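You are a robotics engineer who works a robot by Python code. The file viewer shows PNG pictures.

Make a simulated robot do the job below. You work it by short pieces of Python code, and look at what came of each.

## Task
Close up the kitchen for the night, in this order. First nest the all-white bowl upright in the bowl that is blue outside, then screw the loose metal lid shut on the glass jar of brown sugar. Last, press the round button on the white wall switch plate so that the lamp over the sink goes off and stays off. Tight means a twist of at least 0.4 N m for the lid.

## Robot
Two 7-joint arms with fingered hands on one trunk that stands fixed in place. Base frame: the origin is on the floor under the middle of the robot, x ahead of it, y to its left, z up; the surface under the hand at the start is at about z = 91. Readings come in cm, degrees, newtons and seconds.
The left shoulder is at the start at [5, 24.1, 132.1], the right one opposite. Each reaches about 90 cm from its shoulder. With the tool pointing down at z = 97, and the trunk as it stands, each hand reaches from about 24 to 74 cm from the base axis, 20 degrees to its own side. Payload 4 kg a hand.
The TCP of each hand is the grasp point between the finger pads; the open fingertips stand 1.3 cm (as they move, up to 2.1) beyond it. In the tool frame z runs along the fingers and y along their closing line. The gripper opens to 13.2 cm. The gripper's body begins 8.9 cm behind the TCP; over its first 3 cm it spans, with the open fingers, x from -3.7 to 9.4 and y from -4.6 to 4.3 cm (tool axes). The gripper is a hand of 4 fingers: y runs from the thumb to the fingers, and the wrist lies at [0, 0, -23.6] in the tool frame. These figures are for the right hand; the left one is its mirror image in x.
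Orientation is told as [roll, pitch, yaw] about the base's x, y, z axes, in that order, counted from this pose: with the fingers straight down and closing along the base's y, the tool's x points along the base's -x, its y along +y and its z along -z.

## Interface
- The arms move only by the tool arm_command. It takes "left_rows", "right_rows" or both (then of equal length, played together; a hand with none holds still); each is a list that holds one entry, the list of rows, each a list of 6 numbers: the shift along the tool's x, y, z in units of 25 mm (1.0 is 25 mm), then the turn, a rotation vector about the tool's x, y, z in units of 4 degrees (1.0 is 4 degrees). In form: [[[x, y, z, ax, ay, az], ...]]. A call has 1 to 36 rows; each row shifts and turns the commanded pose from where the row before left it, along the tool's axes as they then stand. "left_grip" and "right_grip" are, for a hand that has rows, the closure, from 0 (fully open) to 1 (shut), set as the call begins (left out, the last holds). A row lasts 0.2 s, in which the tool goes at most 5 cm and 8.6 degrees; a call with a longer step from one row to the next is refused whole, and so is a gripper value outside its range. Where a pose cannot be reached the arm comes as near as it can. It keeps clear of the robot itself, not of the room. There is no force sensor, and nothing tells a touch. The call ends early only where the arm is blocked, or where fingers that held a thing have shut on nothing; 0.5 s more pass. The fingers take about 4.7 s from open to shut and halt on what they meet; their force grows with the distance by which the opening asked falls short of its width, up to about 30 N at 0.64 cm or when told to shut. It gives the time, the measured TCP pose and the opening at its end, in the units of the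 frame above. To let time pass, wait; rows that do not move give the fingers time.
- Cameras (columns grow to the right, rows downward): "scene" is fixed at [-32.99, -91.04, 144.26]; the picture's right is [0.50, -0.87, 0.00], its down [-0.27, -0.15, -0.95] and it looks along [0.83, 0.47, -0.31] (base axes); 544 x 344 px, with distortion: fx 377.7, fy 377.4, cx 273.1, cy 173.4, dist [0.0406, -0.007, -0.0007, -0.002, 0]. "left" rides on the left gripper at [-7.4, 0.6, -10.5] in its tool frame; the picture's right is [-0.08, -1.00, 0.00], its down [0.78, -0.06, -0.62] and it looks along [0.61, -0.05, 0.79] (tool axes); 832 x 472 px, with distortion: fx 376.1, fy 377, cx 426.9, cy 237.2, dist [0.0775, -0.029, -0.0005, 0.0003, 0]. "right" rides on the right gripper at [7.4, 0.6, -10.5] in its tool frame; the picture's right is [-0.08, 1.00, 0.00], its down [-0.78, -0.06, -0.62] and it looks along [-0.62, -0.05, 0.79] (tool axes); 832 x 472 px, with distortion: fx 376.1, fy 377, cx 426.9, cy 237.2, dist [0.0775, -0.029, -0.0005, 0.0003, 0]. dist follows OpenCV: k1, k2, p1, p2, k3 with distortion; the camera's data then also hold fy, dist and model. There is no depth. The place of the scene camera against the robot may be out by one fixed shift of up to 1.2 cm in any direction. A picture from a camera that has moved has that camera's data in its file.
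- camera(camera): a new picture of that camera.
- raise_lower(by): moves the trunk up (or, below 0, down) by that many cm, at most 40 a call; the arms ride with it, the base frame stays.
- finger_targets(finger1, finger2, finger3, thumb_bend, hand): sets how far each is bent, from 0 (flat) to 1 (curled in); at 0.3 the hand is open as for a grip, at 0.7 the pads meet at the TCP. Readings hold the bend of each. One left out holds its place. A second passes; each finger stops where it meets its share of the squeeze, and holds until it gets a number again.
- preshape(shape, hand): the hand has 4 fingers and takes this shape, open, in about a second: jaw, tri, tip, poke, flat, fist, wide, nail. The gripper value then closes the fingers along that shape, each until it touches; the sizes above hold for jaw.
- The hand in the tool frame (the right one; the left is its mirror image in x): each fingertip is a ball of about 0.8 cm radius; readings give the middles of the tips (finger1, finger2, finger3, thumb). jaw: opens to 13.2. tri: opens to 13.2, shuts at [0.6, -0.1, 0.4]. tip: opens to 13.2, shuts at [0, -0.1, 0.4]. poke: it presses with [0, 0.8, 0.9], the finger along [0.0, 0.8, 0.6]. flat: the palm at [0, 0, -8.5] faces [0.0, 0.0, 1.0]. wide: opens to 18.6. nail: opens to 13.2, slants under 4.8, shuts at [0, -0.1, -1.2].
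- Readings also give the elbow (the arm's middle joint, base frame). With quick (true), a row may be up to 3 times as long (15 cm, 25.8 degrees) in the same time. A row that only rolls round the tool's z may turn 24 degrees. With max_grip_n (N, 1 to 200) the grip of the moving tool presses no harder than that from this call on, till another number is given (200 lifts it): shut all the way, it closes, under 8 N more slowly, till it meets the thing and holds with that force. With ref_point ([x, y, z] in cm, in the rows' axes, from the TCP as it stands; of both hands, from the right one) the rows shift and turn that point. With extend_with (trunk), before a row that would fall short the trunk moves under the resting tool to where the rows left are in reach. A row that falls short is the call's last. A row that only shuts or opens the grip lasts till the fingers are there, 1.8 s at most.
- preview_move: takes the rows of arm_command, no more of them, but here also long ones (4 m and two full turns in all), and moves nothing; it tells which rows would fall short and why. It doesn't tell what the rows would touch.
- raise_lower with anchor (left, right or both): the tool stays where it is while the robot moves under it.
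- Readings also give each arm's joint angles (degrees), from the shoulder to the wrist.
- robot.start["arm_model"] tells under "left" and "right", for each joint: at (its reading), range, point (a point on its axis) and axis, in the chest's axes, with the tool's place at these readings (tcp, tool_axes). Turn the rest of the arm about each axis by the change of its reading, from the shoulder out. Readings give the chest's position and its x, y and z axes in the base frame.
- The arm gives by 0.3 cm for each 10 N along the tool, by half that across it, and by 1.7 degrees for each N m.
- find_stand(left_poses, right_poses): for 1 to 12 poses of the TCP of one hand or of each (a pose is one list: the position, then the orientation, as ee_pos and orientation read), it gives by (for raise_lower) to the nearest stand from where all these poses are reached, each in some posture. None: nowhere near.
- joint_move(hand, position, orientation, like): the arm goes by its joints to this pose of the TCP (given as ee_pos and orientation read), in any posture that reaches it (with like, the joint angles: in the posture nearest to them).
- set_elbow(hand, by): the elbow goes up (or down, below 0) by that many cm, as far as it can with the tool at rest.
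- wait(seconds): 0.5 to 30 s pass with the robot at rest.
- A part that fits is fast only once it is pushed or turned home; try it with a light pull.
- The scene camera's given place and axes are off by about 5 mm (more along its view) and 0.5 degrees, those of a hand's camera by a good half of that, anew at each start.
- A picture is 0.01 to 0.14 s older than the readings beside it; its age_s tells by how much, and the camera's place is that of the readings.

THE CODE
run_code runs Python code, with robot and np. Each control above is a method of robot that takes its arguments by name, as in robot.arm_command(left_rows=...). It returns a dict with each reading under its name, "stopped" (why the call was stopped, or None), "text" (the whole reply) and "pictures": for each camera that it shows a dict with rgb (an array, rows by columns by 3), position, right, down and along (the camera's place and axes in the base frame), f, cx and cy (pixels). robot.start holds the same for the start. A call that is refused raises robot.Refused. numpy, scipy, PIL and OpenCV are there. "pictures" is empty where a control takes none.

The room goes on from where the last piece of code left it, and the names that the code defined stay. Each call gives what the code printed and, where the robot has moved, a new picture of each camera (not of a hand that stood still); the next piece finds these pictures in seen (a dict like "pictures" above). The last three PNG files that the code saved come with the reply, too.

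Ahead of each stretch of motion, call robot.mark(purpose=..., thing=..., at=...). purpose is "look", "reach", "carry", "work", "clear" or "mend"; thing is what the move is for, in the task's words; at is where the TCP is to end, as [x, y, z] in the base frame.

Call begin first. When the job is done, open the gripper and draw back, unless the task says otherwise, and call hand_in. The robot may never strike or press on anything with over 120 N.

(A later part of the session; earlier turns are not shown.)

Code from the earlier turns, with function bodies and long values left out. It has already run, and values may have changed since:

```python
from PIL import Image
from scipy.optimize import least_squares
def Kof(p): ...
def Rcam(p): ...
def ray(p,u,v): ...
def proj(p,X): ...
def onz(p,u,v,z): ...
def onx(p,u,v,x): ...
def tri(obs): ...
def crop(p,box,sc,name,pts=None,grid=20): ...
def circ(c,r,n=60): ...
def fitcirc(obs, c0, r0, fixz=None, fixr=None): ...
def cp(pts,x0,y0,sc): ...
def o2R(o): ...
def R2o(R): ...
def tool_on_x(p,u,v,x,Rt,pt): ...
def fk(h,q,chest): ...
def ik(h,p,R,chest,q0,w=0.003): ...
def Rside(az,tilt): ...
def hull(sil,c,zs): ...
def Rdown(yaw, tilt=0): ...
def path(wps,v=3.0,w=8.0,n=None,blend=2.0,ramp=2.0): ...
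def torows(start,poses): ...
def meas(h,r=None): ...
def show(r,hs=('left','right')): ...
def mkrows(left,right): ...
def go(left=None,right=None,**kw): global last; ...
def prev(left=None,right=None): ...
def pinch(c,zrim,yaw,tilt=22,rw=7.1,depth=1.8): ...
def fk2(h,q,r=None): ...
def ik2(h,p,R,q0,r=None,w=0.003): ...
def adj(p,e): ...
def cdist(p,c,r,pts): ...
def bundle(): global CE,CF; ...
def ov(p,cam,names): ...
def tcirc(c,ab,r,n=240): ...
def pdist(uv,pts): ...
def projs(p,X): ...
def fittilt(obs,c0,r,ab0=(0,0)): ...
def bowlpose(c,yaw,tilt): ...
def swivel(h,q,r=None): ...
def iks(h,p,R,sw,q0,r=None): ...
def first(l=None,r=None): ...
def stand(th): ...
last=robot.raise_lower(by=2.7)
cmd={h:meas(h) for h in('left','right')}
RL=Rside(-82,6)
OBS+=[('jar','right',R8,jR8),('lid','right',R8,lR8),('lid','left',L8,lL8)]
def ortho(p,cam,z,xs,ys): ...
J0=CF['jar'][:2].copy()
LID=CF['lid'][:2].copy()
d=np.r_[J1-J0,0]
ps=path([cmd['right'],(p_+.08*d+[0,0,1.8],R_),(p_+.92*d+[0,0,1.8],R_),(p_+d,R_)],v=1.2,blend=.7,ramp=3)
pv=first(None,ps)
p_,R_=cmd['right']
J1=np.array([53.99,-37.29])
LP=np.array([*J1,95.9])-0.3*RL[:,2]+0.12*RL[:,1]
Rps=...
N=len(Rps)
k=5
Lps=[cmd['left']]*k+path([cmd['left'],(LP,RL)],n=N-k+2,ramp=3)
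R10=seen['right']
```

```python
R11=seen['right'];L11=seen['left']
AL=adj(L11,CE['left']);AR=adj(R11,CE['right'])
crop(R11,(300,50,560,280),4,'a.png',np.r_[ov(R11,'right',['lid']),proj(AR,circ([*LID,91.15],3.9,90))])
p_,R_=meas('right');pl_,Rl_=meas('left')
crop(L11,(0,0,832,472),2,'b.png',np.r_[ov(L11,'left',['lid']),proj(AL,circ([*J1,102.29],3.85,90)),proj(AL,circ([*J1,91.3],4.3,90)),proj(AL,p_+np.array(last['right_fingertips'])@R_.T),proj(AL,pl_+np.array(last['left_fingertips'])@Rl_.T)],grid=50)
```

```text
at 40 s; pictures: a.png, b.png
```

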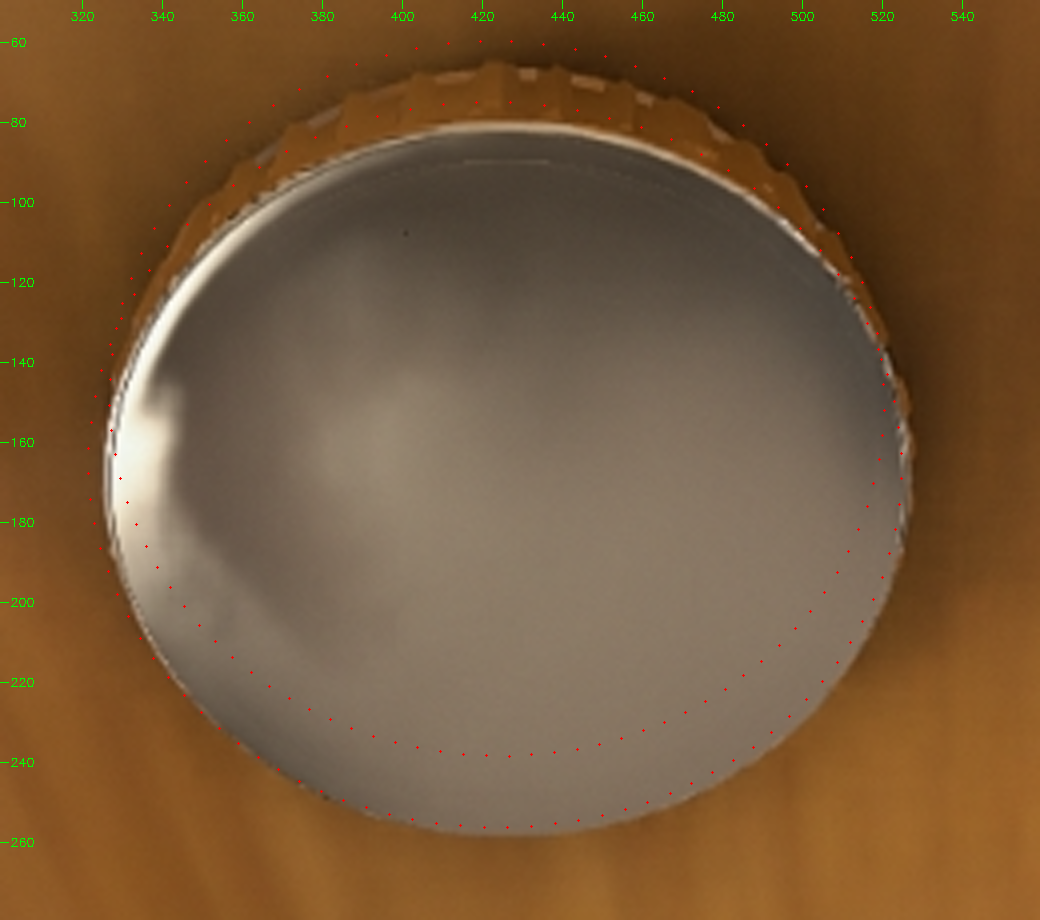

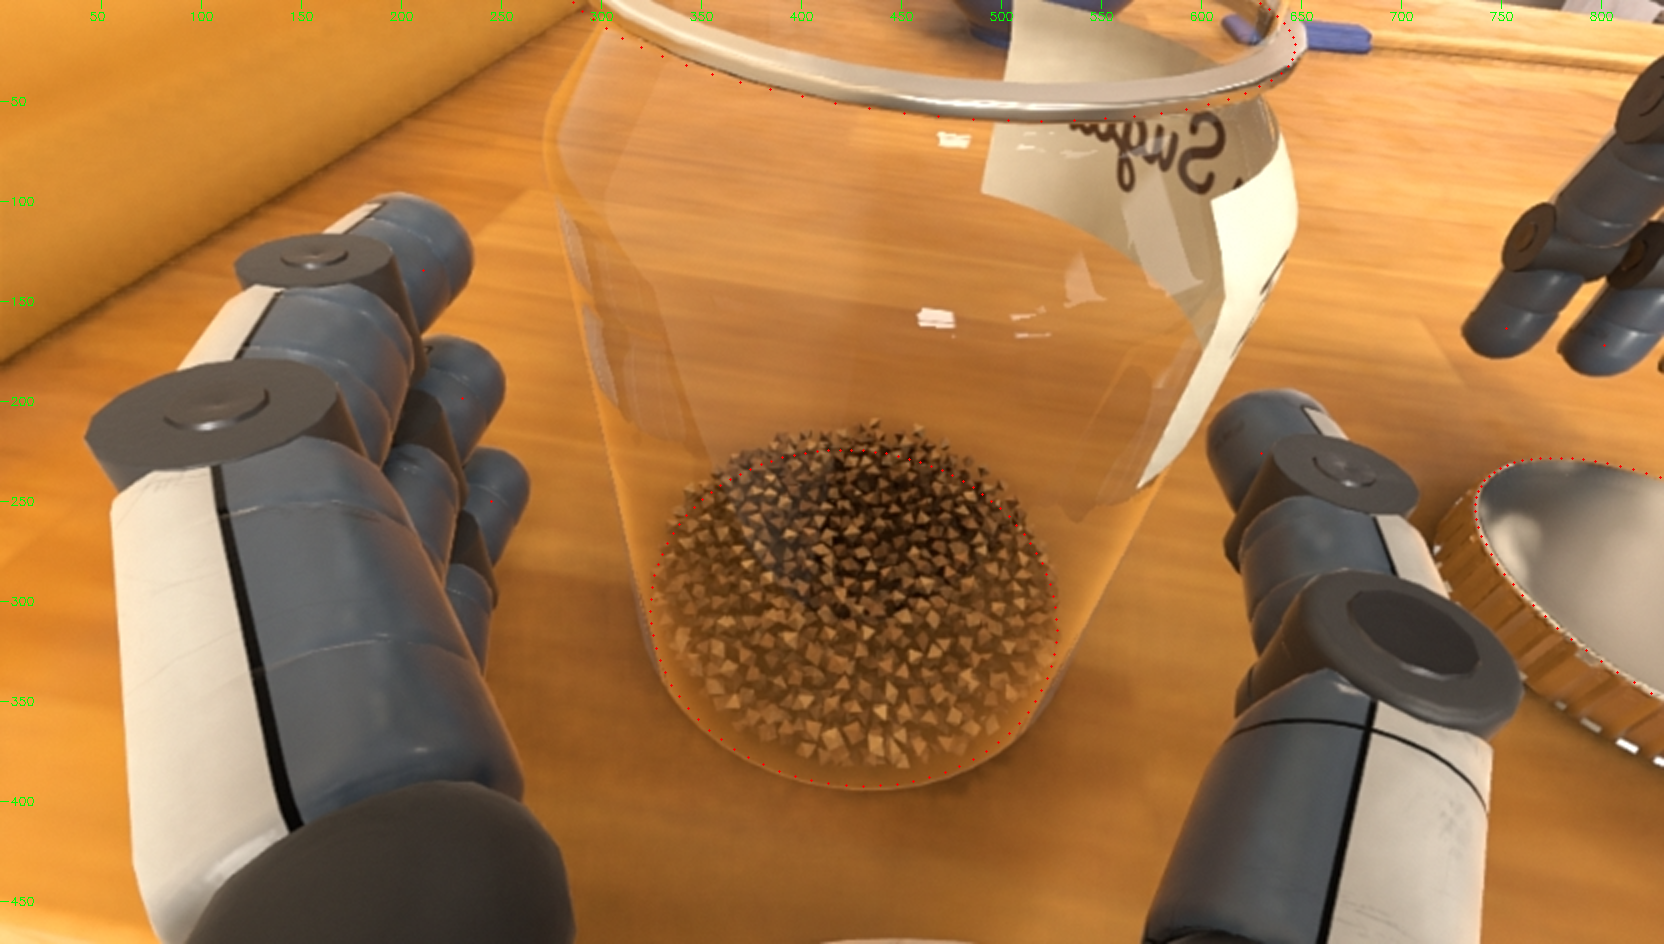

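```python
lR11=cp([(104,480),(115,390),(170,285),(260,198),(380,140),(510,120),(640,138),(750,190),(840,278),(895,385),(908,480),(885,610),(810,722),(680,805),(510,837),(350,808),(220,730),(135,612)],300,50,4)
OBS+=[('lid','right',R11,lR11)];bundle()
f=least_squares(lambda x:cdist(adj(R11,CE['right']),[*x,CF['lid'][2]],CF['lid'][3],lR11),LID);print(f.x)
LID=(f.x+CF['lid'][:2])/2
err=meas('right')[0]-cmd['right'][0]
tp=np.array([*LID,CF['lid'][2]-0.02])+0.12*Rdown(175)[:,1]-err*[.8,.8,1];print(tp)
r=go(right=path([cmd['right'],(tp,Rdown(175))],v=0.9),left=[cmd['left']],right_grip=0.25,left_grip=0.22)
```

```text
rms 0.5840071367619922 {'scene': array([ 0.12,  0.28,  0.15,  0.17,  0.08, -0.  ]), 'right': array([ 0.21, -0.21,  0.39,  0.58, -0.17,  0.32]), 'left': array([ 0.04,  0.06, -0.08,  0.15,  0.08, -0.12])}
white [ 32.24 -60.65  99.12   7.58] +- [0.04 0.03 0.07 0.02]
blue [ 50.06 -81.5   97.87   7.44] +- [0.09 0.11 0.11 0.03]
jar [ 57.95 -44.52 102.08   3.86] +- [0.02 0.02 0.08 0.01]
lid [ 36.94 -40.03  92.39   3.8 ] +- [0.02 0.01 0.09 0.01]
[ 36.93 -40.03]
[ 36.72 -40.33  92.25]
t 41.6 stopped None chest [7.77, -0.06, 114.83]
left [ 54.07 -37.04  95.66] [0.6, -83.7, -82.4] w 10.21 err [ 0.   -0.06 -0.27] [ 0.31 -0.02  0.2 ] 
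   q [84.9, -8.5, 81.7, 67.9, -134.5, 5.7, 121.6] elbow [41.9, 16.1, 105.1] 
   tips [[-2.28, 5.91, 0.51], [-0.04, 6.04, 0.58], [2.35, 5.86, 0.56], [0.05, -5.97, 0.37]] [0.39, 0.39, 0.39, 0.4]
right [ 36.88 -40.23  92.42] [0.0, 0.1, 174.6] w 9.72 err [0.16 0.1  0.17] [-0.01 -0.1  -0.4 ] 
   q [158.7, -3.4, -37.4, 133.8, -133.4, 29.8, -158.9] elbow [29.93, -24.19, 142.61] 
   tips [[2.25, 5.64, 0.46], [0.01, 5.7, 0.5], [-2.38, 5.61, 0.55], [0.05, -5.9, 0.39]] [0.4, 0.4, 0.41, 0.41]
at 42 s; pictures: scene, right, left
```

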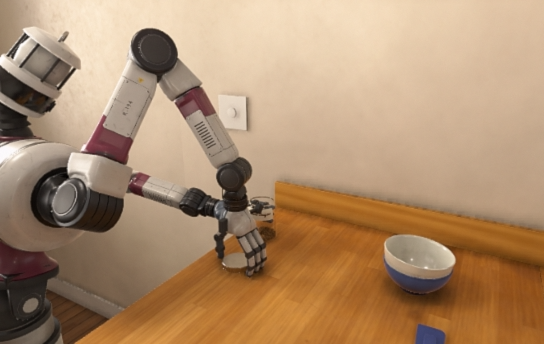

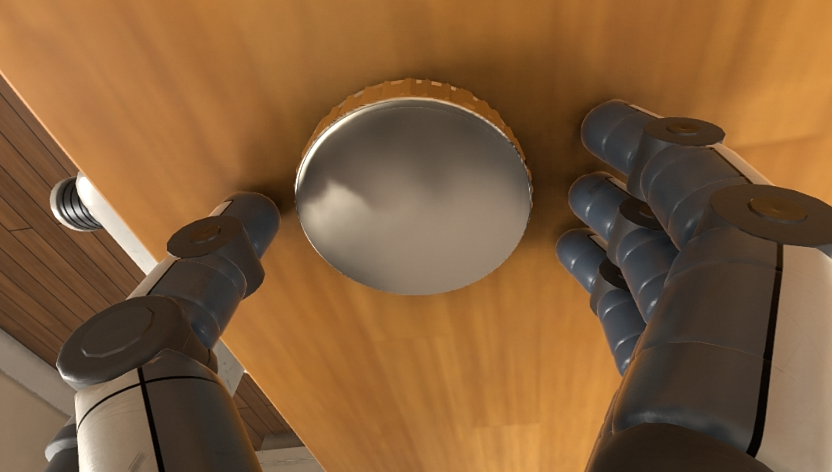

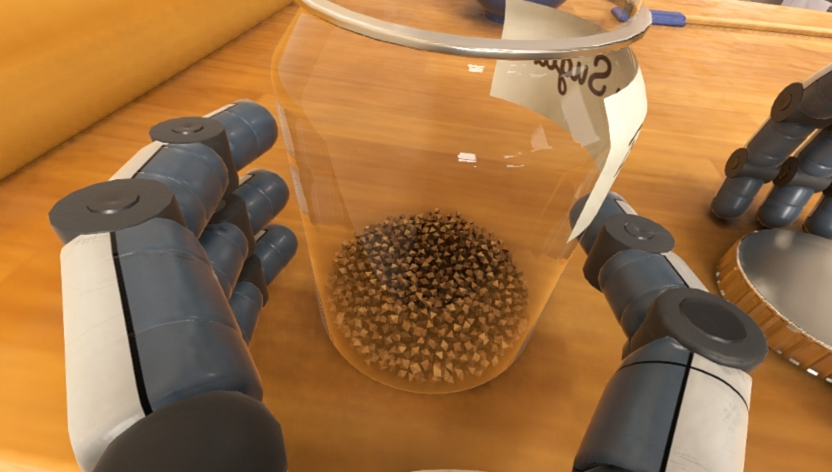

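```python
R12=seen['right'];L12=seen['left'];r12=last
r=go(right=[cmd['right']],left=[cmd['left']],right_grip=1.0,left_grip=1.0)
```

```text
t 44.7 stopped None chest [7.76, -0.09, 114.82]
left [ 54.05 -37.07  95.66] [0.7, -83.7, -82.6] w 7.71 err [-0.02 -0.09 -0.27] [ 0.31 -0.03  0.1 ] 
   q [84.9, -8.5, 81.6, 67.9, -134.5, 5.8, 121.7] elbow [41.81, 16.0, 105.23] 
   tips [[-2.39, 4.61, 0.49], [0.04, 4.57, 0.44], [2.3, 4.57, 0.46], [-0.04, -5.19, 0.3]] [0.47, 0.47, 0.47, 0.46]
right [ 36.94 -40.26  92.47] [0.1, 0.2, 174.6] w 6.39 err [0.22 0.07 0.22] [-0.12 -0.19 -0.4 ] 
   q [158.8, -3.4, -37.5, 133.8, -133.5, 29.8, -158.9] elbow [29.93, -24.19, 142.61] 
   tips [[2.28, 3.49, 0.51], [0.03, 4.1, 0.55], [-2.34, 3.48, 0.51], [0.03, -4.53, 0.35]] [0.54, 0.5, 0.54, 0.49]
at 45 s; pictures: scene, right, left
```

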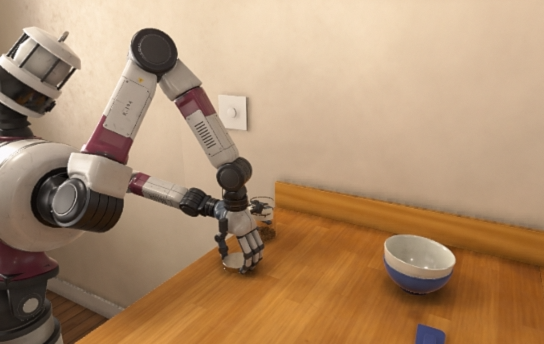

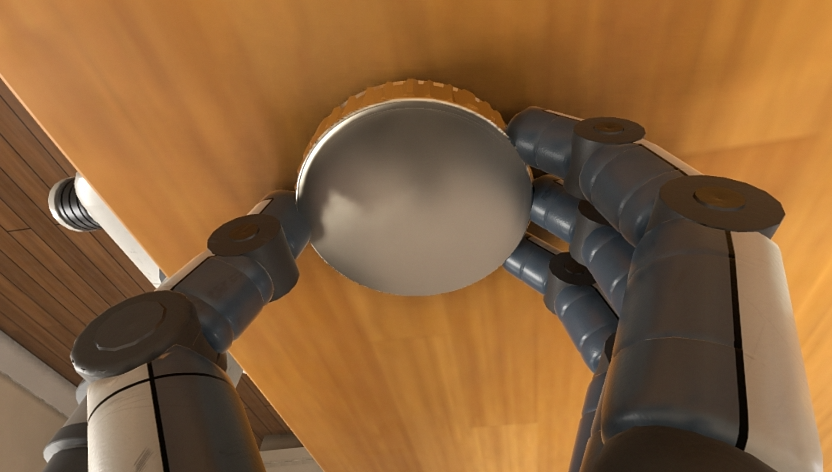

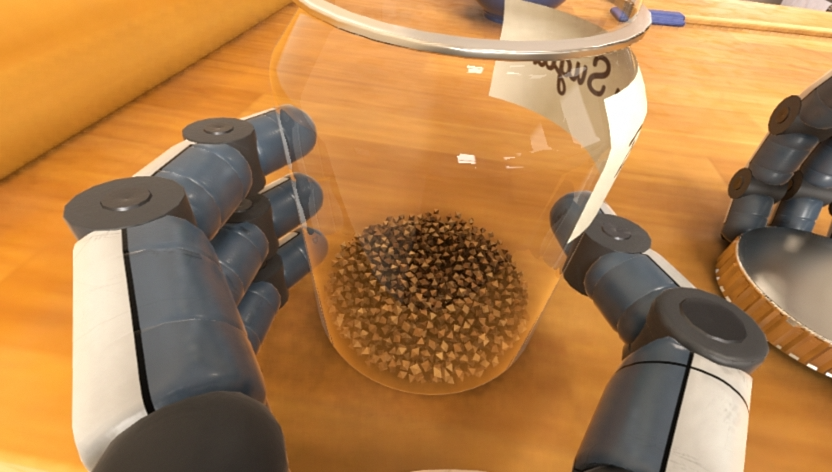

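```python
R13=seen['right'];L13=seen['left'];r13=last
p_,R_=cmd['right'];lo=np.array([0,-.25,0])
def lidpose(c,z,yaw):
    R=Rdown(yaw);return np.array([c[0],c[1],z])-R@lo,R
Y0=200
ps=path([cmd['right'],(p_+[0.3,0,5.5],R_),(np.array([43,-39.5,105.5]),Rdown(180)),(np.array([51.5,-37.8,106.6]),Rdown(196)),lidpose(J1,104.8,Y0)],v=2.0,blend=1.2,ramp=3)
pv=first(None,ps);print(len(ps),pv)
print(first(None,ps+[lidpose(J1,103.3,Y0-20*k) for k in range(0,18)]))
robot.mark(purpose='carry',thing='loose metal lid',at=[float(J1[0]),float(J1[1]),103.5])
if 'every row is in reach' in pv: r=go(right=ps)
```

```text
17 every row is in reach
right 
right hand would fall short: row 35 (row 35: the arm would meet the robot's body; short by 0.1 cm and 8.0 degrees; another posture of the arm reaches the last pose; with extend_with the robot looks for a place from which the rows are in reach)
right 
t 48.5 stopped None chest [7.78, 0.02, 114.95]
right [ 54.19 -37.6  105.05] [-0.2, 0.2, -160.0] w 6.38 err [ 0.11 -0.08  0.25] [ 0.26 -0.12  0.  ] 
   q [155.4, -11.1, -36.0, 96.4, -148.0, 62.8, -152.2] elbow [31.13, -19.18, 140.92] 
   tips [[2.28, 3.49, 0.51], [0.03, 4.1, 0.55], [-2.34, 3.48, 0.51], [-0.01, -4.56, 0.23]] [0.54, 0.5, 0.54, 0.49]
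at 49 s; pictures: scene, right
```

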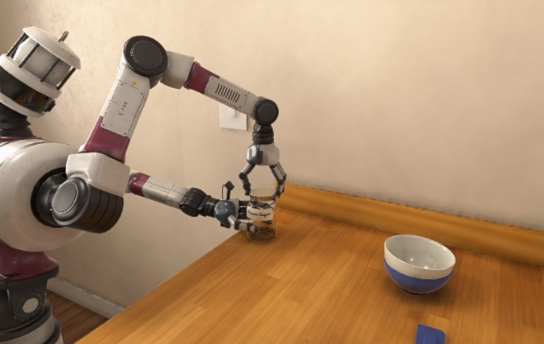

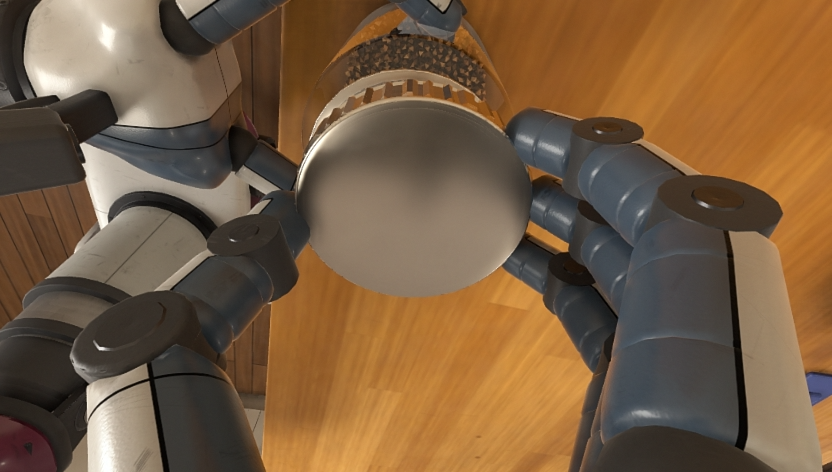

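```python
R14=seen['right'];S14=seen['scene'];r14=last
rc=robot.camera(camera='left');L14=rc['pictures']['left'];show(last,['left'])
p_,R_=meas('right');lc=p_+R_@np.array([0,-.25,.08]);print(lc)
AR=adj(R14,CE['right']);AL=adj(L14,CE['left'])
crop(R14,(280,50,550,310),4,'a.png',np.r_[proj(AR,circ(lc,3.8,90)),proj(AR,circ([*J1,102.08],3.86,90))])
crop(L14,(250,0,700,130),3,'b.png',np.r_[proj(AL,circ([*J1,102.08],3.86,90)),proj(AL,circ(lc-[0,0,1.4],3.85,90))])
crop(S14,(205,130,315,250),8,'c.png')
```

```text
t 48.5 stopped None chest [7.78, 0.02, 114.95]
left [ 54.07 -37.07  95.67] [0.5, -83.9, -82.3] w 7.71 err [ 0.   -0.09 -0.26] [ 0.11 -0.04  0.2 ] 
   q [84.9, -8.6, 81.7, 67.8, -134.4, 5.8, 121.6] elbow [41.82, 16.17, 104.95] 
   tips [[-2.39, 4.61, 0.49], [0.04, 4.57, 0.44], [2.3, 4.57, 0.46], [-0.04, -5.19, 0.3]] [0.47, 0.47, 0.47, 0.46]
[ 54.1  -37.36 104.97]
at 49 s; pictures: a.png, b.png, c.png
```

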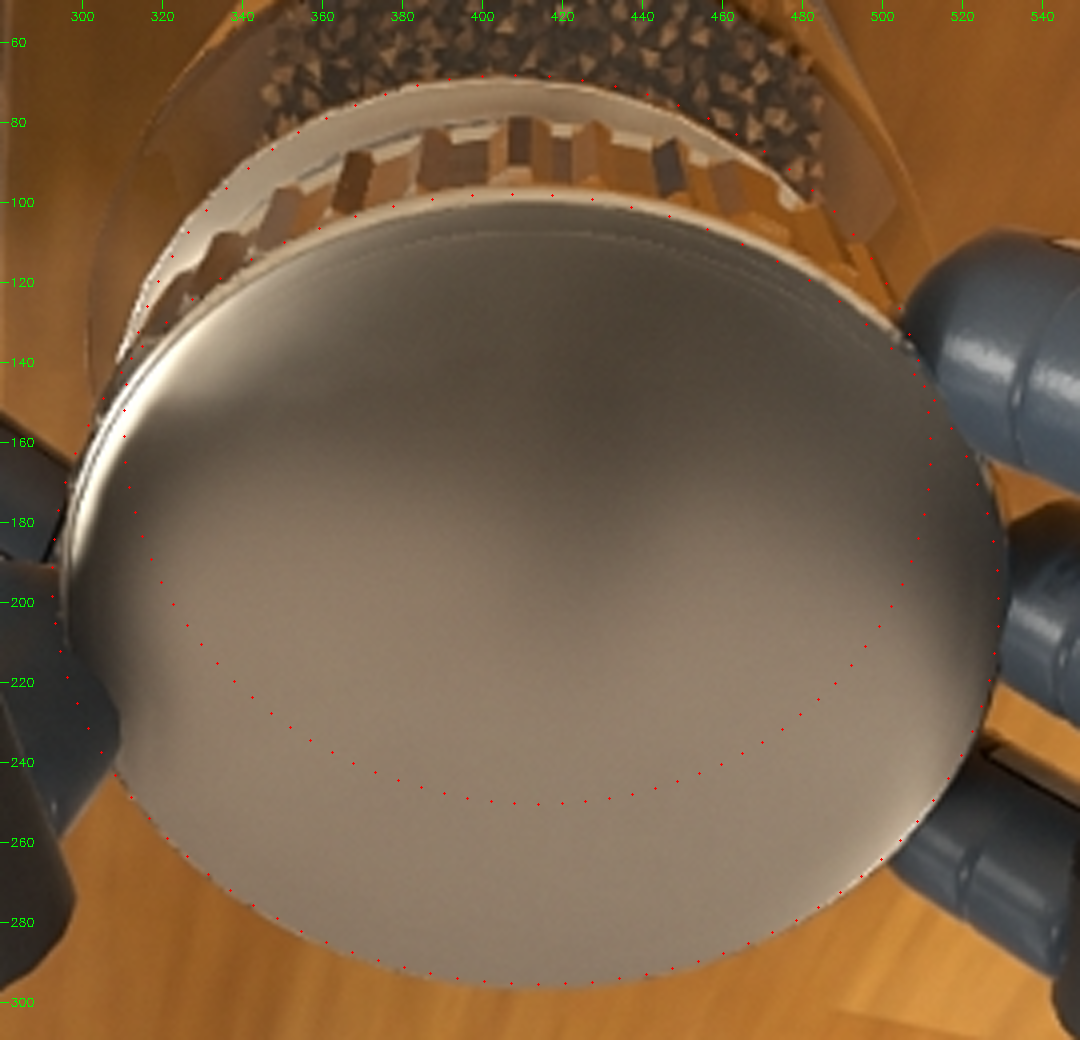

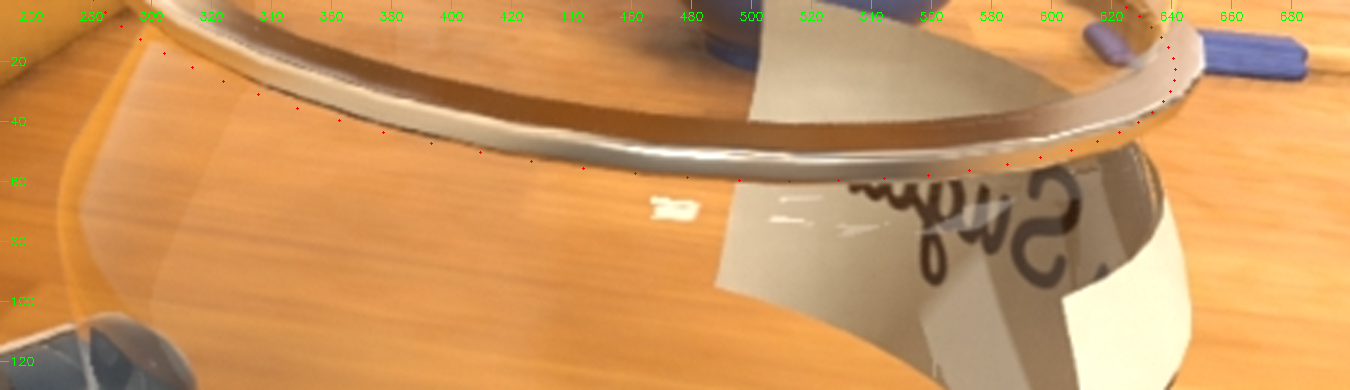

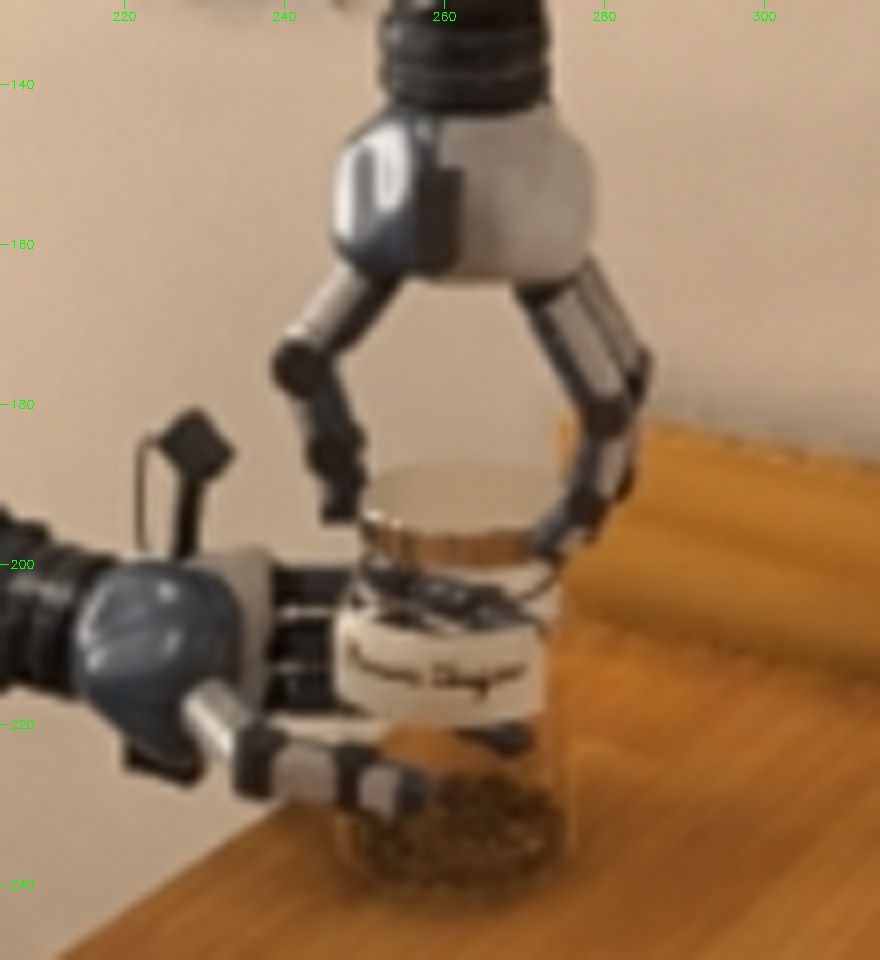

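```python
lo=np.array([0,-.2,0]);JC=np.array([53.97,-37.25])-np.array([.11,-.08])
r=go(right=path([cmd['right'],lidpose(JC,103.15,Y0)],v=0.45))
L15=robot.camera(camera='left')['pictures']['left'];crop(L15,(250,0,700,160),3,'b.png')
```

```text
t 49.9 stopped None chest [7.49, 0.02, 114.88]
right [ 54.04 -37.53 104.24] [-0.5, 0.4, -160.0] w 6.33 err [ 0.11 -0.17  1.09] [ 0.61 -0.2   0.  ] 
   q [154.9, -10.8, -35.6, 97.2, -147.5, 61.5, -152.7] elbow [31.43, -19.55, 140.92] 
   tips [[2.28, 3.49, 0.51], [0.03, 4.1, 0.55], [-2.35, 3.43, 0.36], [-0.01, -4.56, 0.23]] [0.54, 0.5, 0.54, 0.5]
at 50 s; pictures: scene, right, b.png
```

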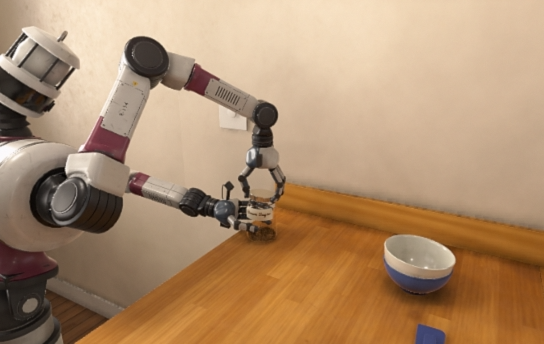

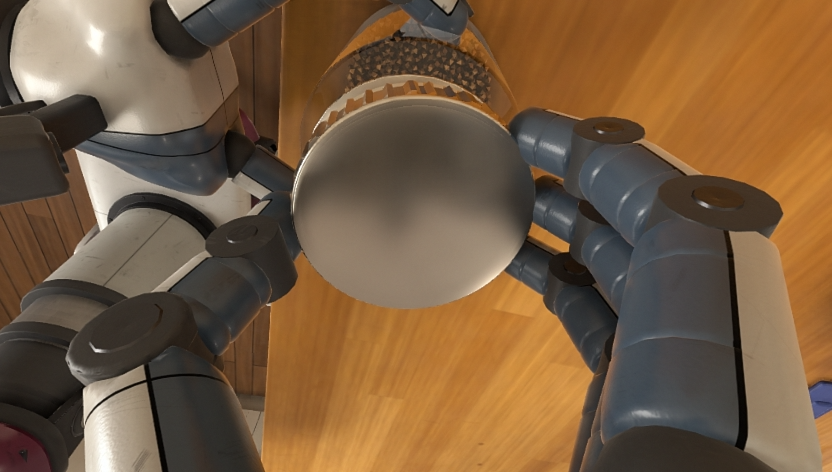

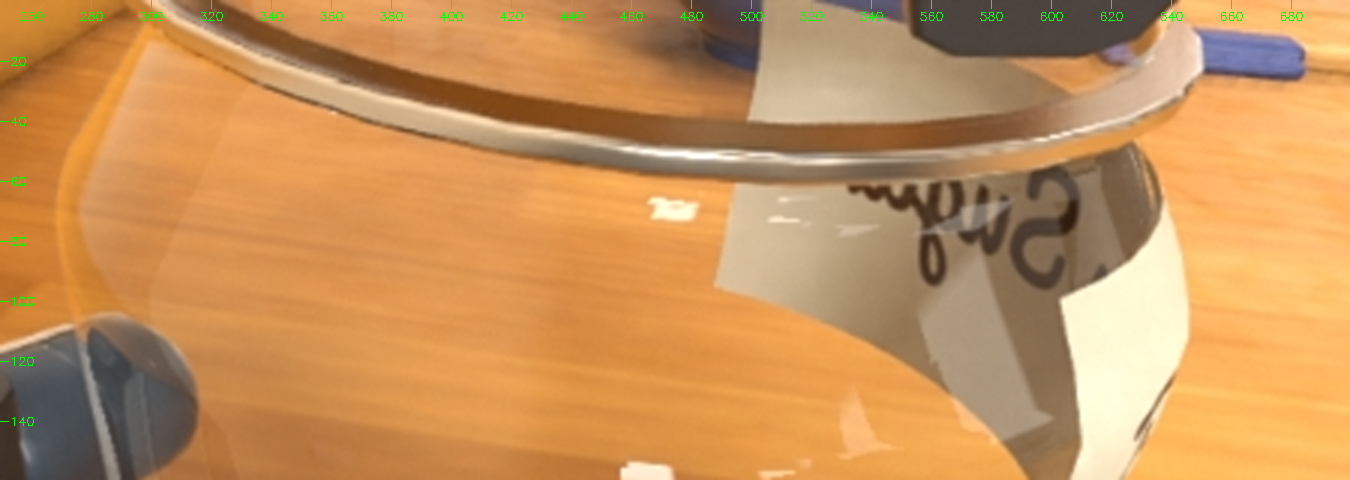

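```python
R15=seen['right'];S15=seen['scene'];r15=last
AR=adj(R15,CE['right'])
crop(R15,(280,50,550,320),4,'a.png',np.r_[proj(AR,circ([53.97,-37.25,102.08],3.86,90))])
Image.fromarray(np.hstack([crop(S14,(225,165,295,225),11,None),crop(S15,(225,165,295,225),11,None)])).save('c.png')
```

```text
at 50 s; pictures: a.png, c.png
```

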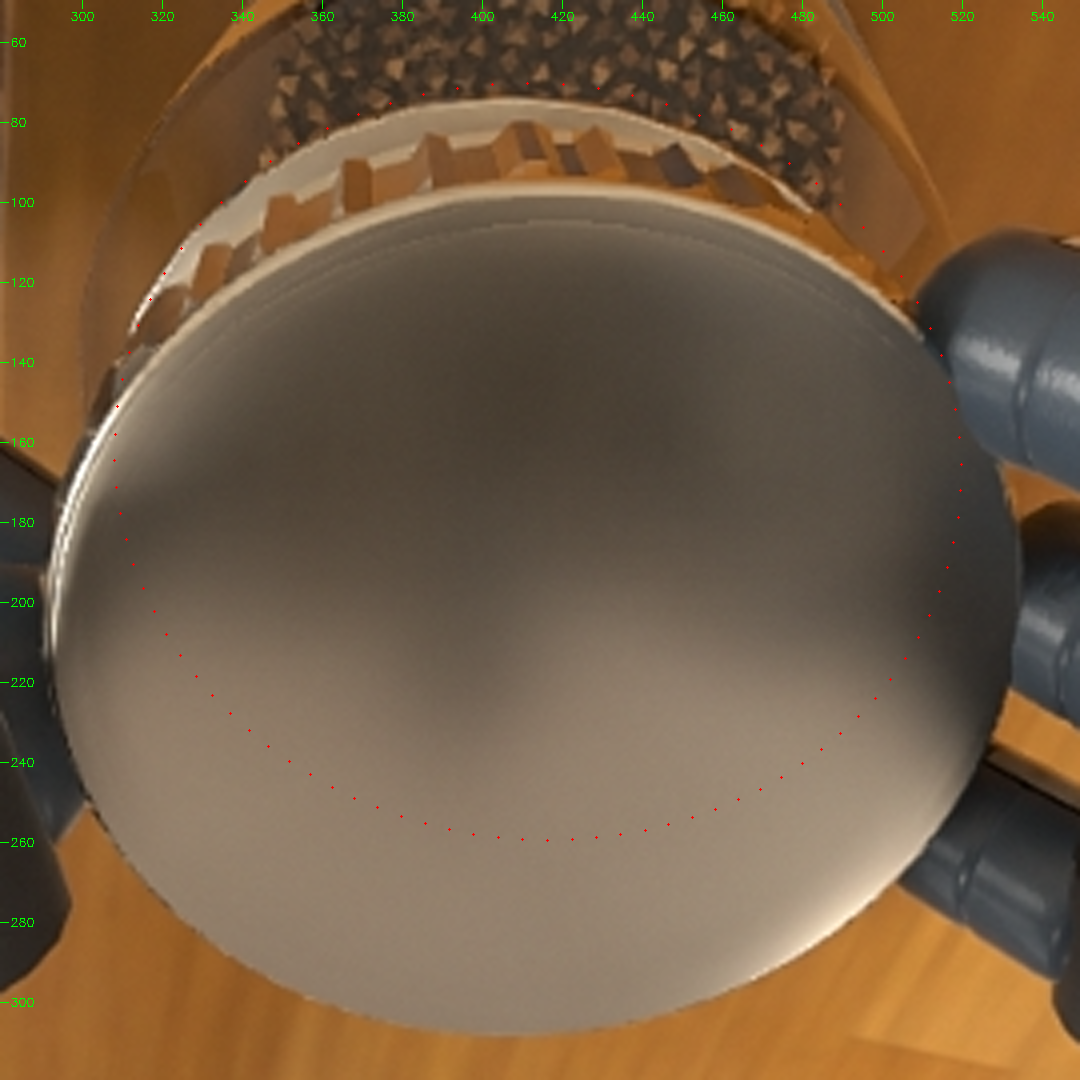

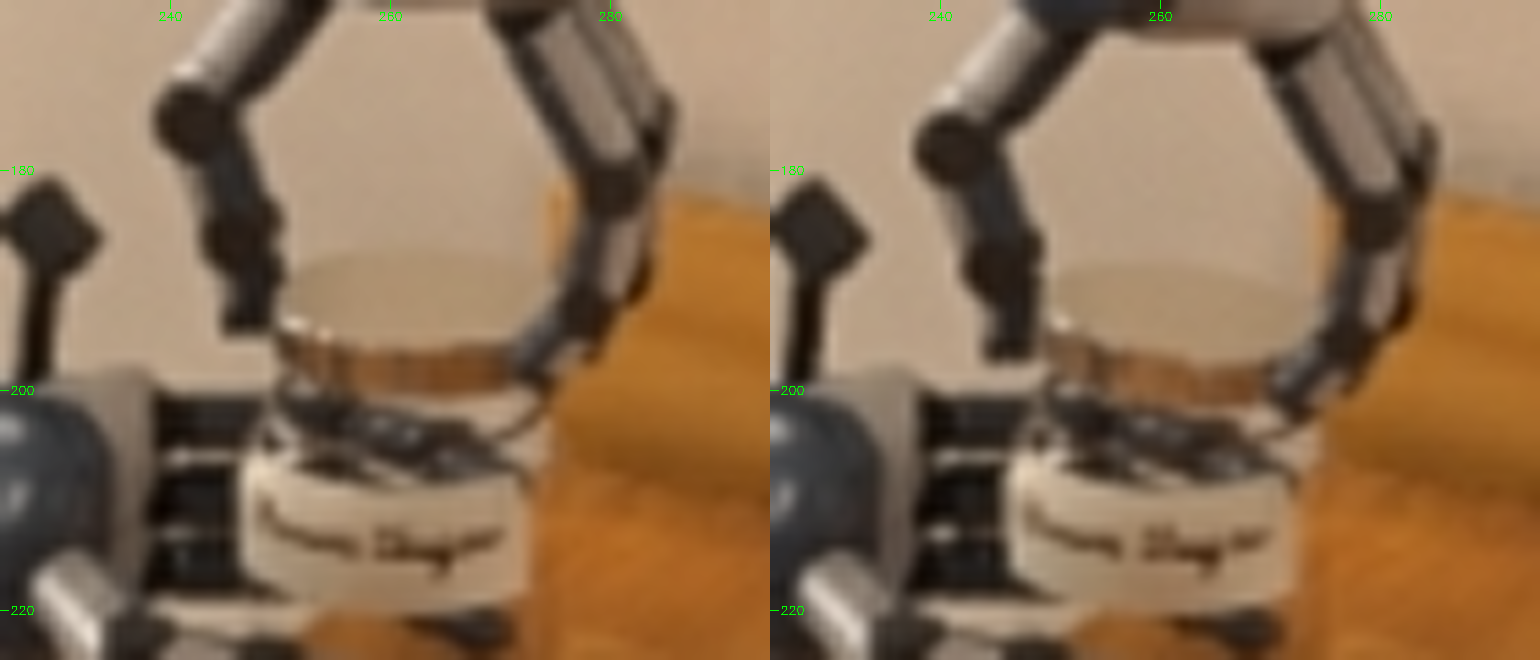

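```python
l14=cp([(60,580),(72,480),(110,395),(180,310),(280,238),(400,197),(510,186),(620,194),(740,230),(840,285),(900,335),(1008,580),(995,690),(950,785),(880,865),(780,935),(660,977),(540,990),(400,970),(270,915),(170,840),(122,780)],280,50,4)
l15=cp([(45,610),(62,500),(115,400),(190,315),(290,243),(410,196),(540,179),(650,189),(760,222),(850,272),(910,325),(1021,580),(1005,700),(965,795),(880,895),(770,975),(650,1022),(520,1036),(380,1022),(250,973),(150,893),(92,812)],280,50,4)
for P_,pts,r_ in((R14,l14,r14),(R15,l15,r15)):
    c,n=fittilt([('right',P_,pts)],[54,-37.3,104.7],3.8);p_,R_=meas('right',r_);print('  tool',R_.T@(c-p_),np.degrees(R_.T@n)[:2])
j14=cp([(117,360),(145,280),(200,210),(270,147),(350,104),(430,81),(520,74),(600,83),(680,108),(760,155),(800,195)],280,50,4)
j15=cp([(129,330),(175,255),(240,190),(330,133),(420,106),(520,96),(620,106),(700,132),(780,178),(815,210)],280,50,4)
for P_,pts in((R14,j14),(R15,j15)):
    print(least_squares(lambda x:cdist(adj(P_,CE['right']),[*x,102.08],3.86,pts),J1).x, least_squares(lambda x:cdist(adj(P_,CE['right']),x,3.86,pts),[*J1,102]).x)
p_,R_=meas('right');tips=p_+np.array(last['right_fingertips'])@R_.T;print(tips,proj(adj(L15,CE['left']),tips))
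print(proj(adj(L15,CE['left']),[[53.5,-33.45,z] for z in(102.1,102.5,102.8,103,103.3)]))
show(last);print(last['chest axes'],r14['chest axes'])
Image.fromarray(L15['rgb']).resize((1664,944),Image.LANCZOS).save('a.png')
crop(R10,(240,130,590,390),4,'b.png')
```

```text
centre [ 54.17 -37.42 104.99] tilt [0.07 1.27] 1.3 rms 0.3031279917783342
  tool [ 0.04 -0.18  0.06] [1.37 0.3 ]
centre [ 54.1  -37.38 104.67] tilt [4.89 6.63] 8.2 rms 0.3266779190490733
  tool [ 0.11 -0.13 -0.43] [4.94 6.35]
[ 53.96 -37.2 ] [ 53.97 -37.2  102.14]
[ 53.85 -37.18] [ 53.84 -37.18 102.04]
[[ 57.38 -40.02 103.72]
 [ 55.47 -41.37 103.65]
 [ 53.01 -41.55 103.83]
 [ 52.47 -33.25 104.05]] [[ 338.04 -128.94]
 [ 421.63 -118.68]
 [ 513.37 -118.52]
 [ 570.31 -109.55]]
[[458.76  56.47]
 [462.45  27.83]
 [465.49   4.24]
 [467.67 -12.63]
 [471.18 -39.82]]
t 49.9 stopped None chest [7.49, 0.02, 114.88]
left [ 54.16 -36.89  95.73] [0.8, -83.8, -82.7] w 7.71 err [ 0.09  0.09 -0.2 ] [ 0.21 -0.06  0.1 ] 
   q [84.9, -8.6, 81.5, 67.6, -134.4, 6.0, 121.7] elbow [41.82, 16.17, 104.95] 
   tips [[-2.39, 4.61, 0.49], [0.04, 4.57, 0.44], [2.3, 4.57, 0.46], [-0.04, -5.19, 0.3]] [0.47, 0.47, 0.47, 0.46]
right [ 54.04 -37.53 104.24] [-0.5, 0.4, -160.0] w 6.33 err [ 0.11 -0.17  1.09] [ 0.61 -0.2   0.  ] 
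   q [154.9, -10.8, -35.6, 97.2, -147.5, 61.5, -152.7] elbow [31.43, -19.55, 140.92] 
   tips [[2.28, 3.49, 0.51], [0.03, 4.1, 0.55], [-2.35, 3.43, 0.36], [-0.01, -4.56, 0.23]] [0.54, 0.5, 0.54, 0.5]
[[0.9835, -0.0001, -0.1808], [0.0, 1.0, -0.0007], [0.1808, 0.0007, 0.9835]] [[0.9833, 0.0, -0.182], [0.0, 1.0, 0.0], [0.182, 0.0, 0.9833]]
at 50 s; pictures: a.png, b.png
```

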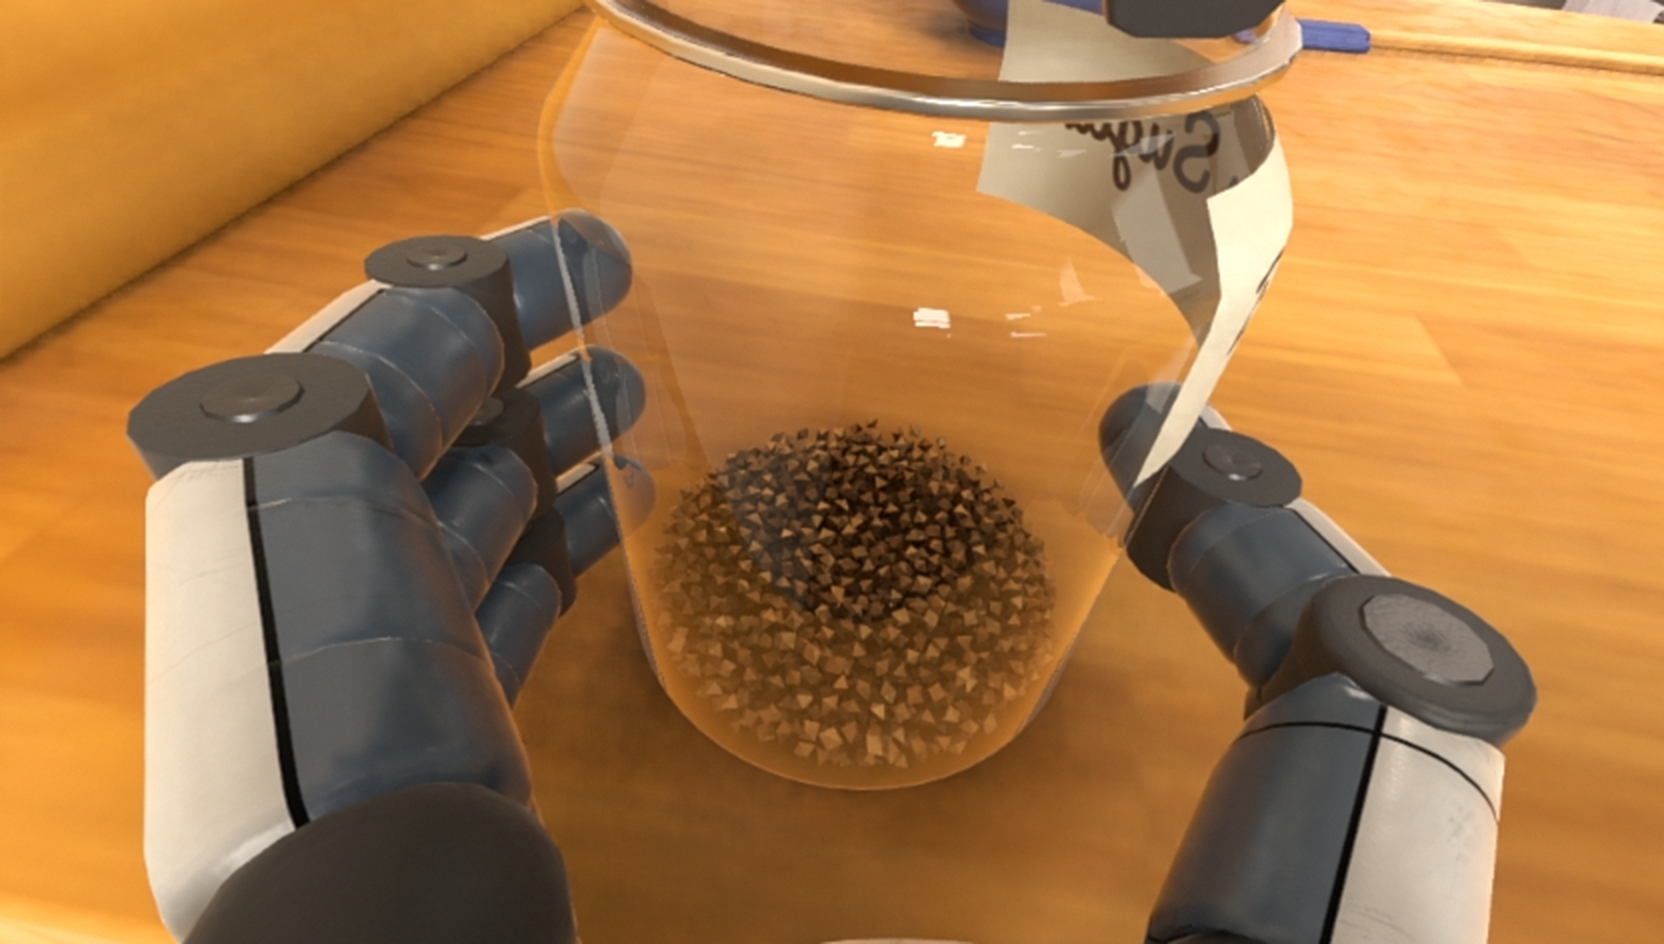

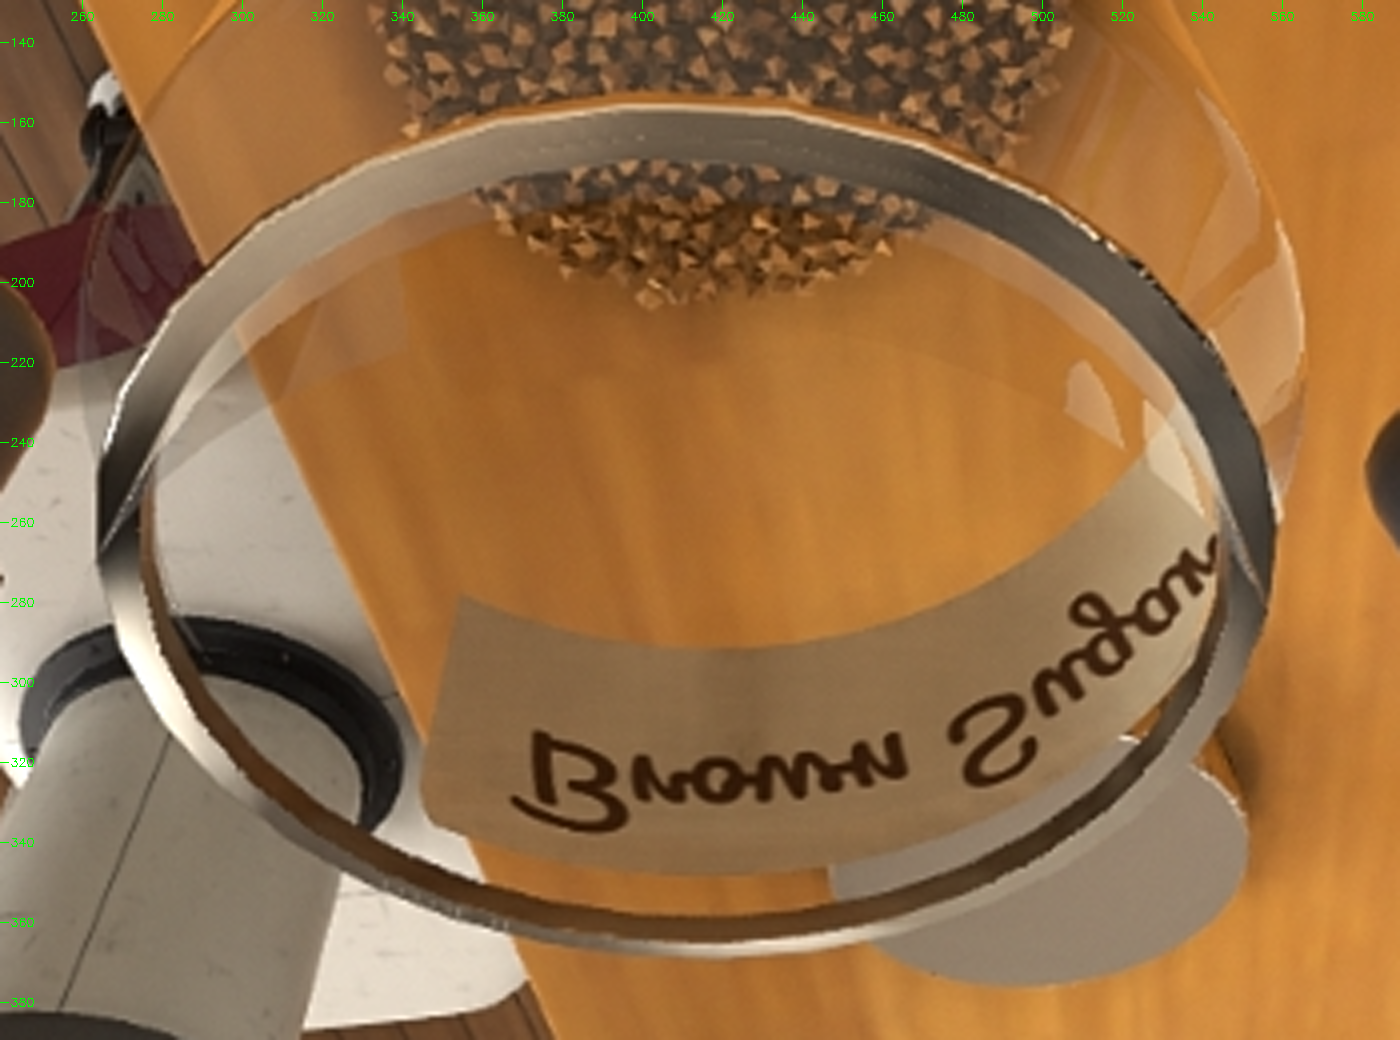

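```python
AL=adj(L15,CE['left']);AS=adj(S15,CE['scene'])
def sph(p,c,r):
    d=c-p['position'];D=np.linalg.norm(d);d/=D;a=np.cross(d,[0,0,1]);a/=np.linalg.norm(a);b=np.cross(d,a);t=np.linspace(0,6.28,60)
    return proj(p,c+r*(np.outer(np.cos(t),a)+np.outer(np.sin(t),b)))
q=dict(L15);q['rgb']=(255*(L15['rgb']/255.)**.6).astype(np.uint8)
crop(q,(440,0,700,100),6,'a.png',sph(AL,tips[3],.85))
print(sph(AL,tips[3],.85)[::6])
Image.fromarray(np.hstack([crop(S15,(225,165,295,225),11,None),crop(S15,(225,165,295,225),11,None,np.r_[sph(AS,tips[3],.85),sph(AS,tips[2],.85),proj(AS,tcirc([54.1,-37.38,104.67],[4.9,6.6],3.8,60)),proj(AS,circ([53.9,-37.2,102.1],3.86))])])).save('c.png')
o,d=ray(AL,592,18)
for t in (2,3,4,5,6,7,8,10,12): print(t,o+t*d,proj(AS,o+t*d),proj(AR,o+t*d))
q=dict(R15);q['rgb']=(255*(R15['rgb']/255.)**.6).astype(np.uint8)
crop(q,(0,40,400,400),3,'b.png')
```

```text
[[ 648.51 -101.72]
 [ 613.01  -45.63]
 [ 567.14  -19.11]
 [ 525.85  -25.87]
 [ 499.67  -63.08]
 [ 497.57 -122.61]
 [ 525.47 -185.87]
 [ 577.6  -223.24]
 [ 630.64 -212.58]
 [ 656.49 -159.08]]
2 [ 52.77 -29.   103.82] [[235.86 191.73]] [[144.79 176.08]]
3 [ 52.54 -29.95 103.61] [[238.07 193.21]] [[183.27 186.3 ]]
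4 [ 52.31 -30.9  103.39] [[240.31 194.72]] [[218.59 195.68]]
5 [ 52.09 -31.85 103.17] [[242.57 196.24]] [[251.05 204.31]]
6 [ 51.86 -32.8  102.96] [[244.85 197.77]] [[280.99 212.27]]
7 [ 51.64 -33.75 102.74] [[247.15 199.32]] [[308.71 219.64]]
8 [ 51.41 -34.7  102.52] [[249.48 200.89]] [[334.47 226.5 ]]
10 [ 50.96 -36.6  102.09] [[254.21 204.07]] [[381.04 238.91]]
12 [ 50.51 -38.5  101.65] [[259.04 207.32]] [[422.18 249.9 ]]
at 50 s; pictures: a.png, c.png, b.png
```

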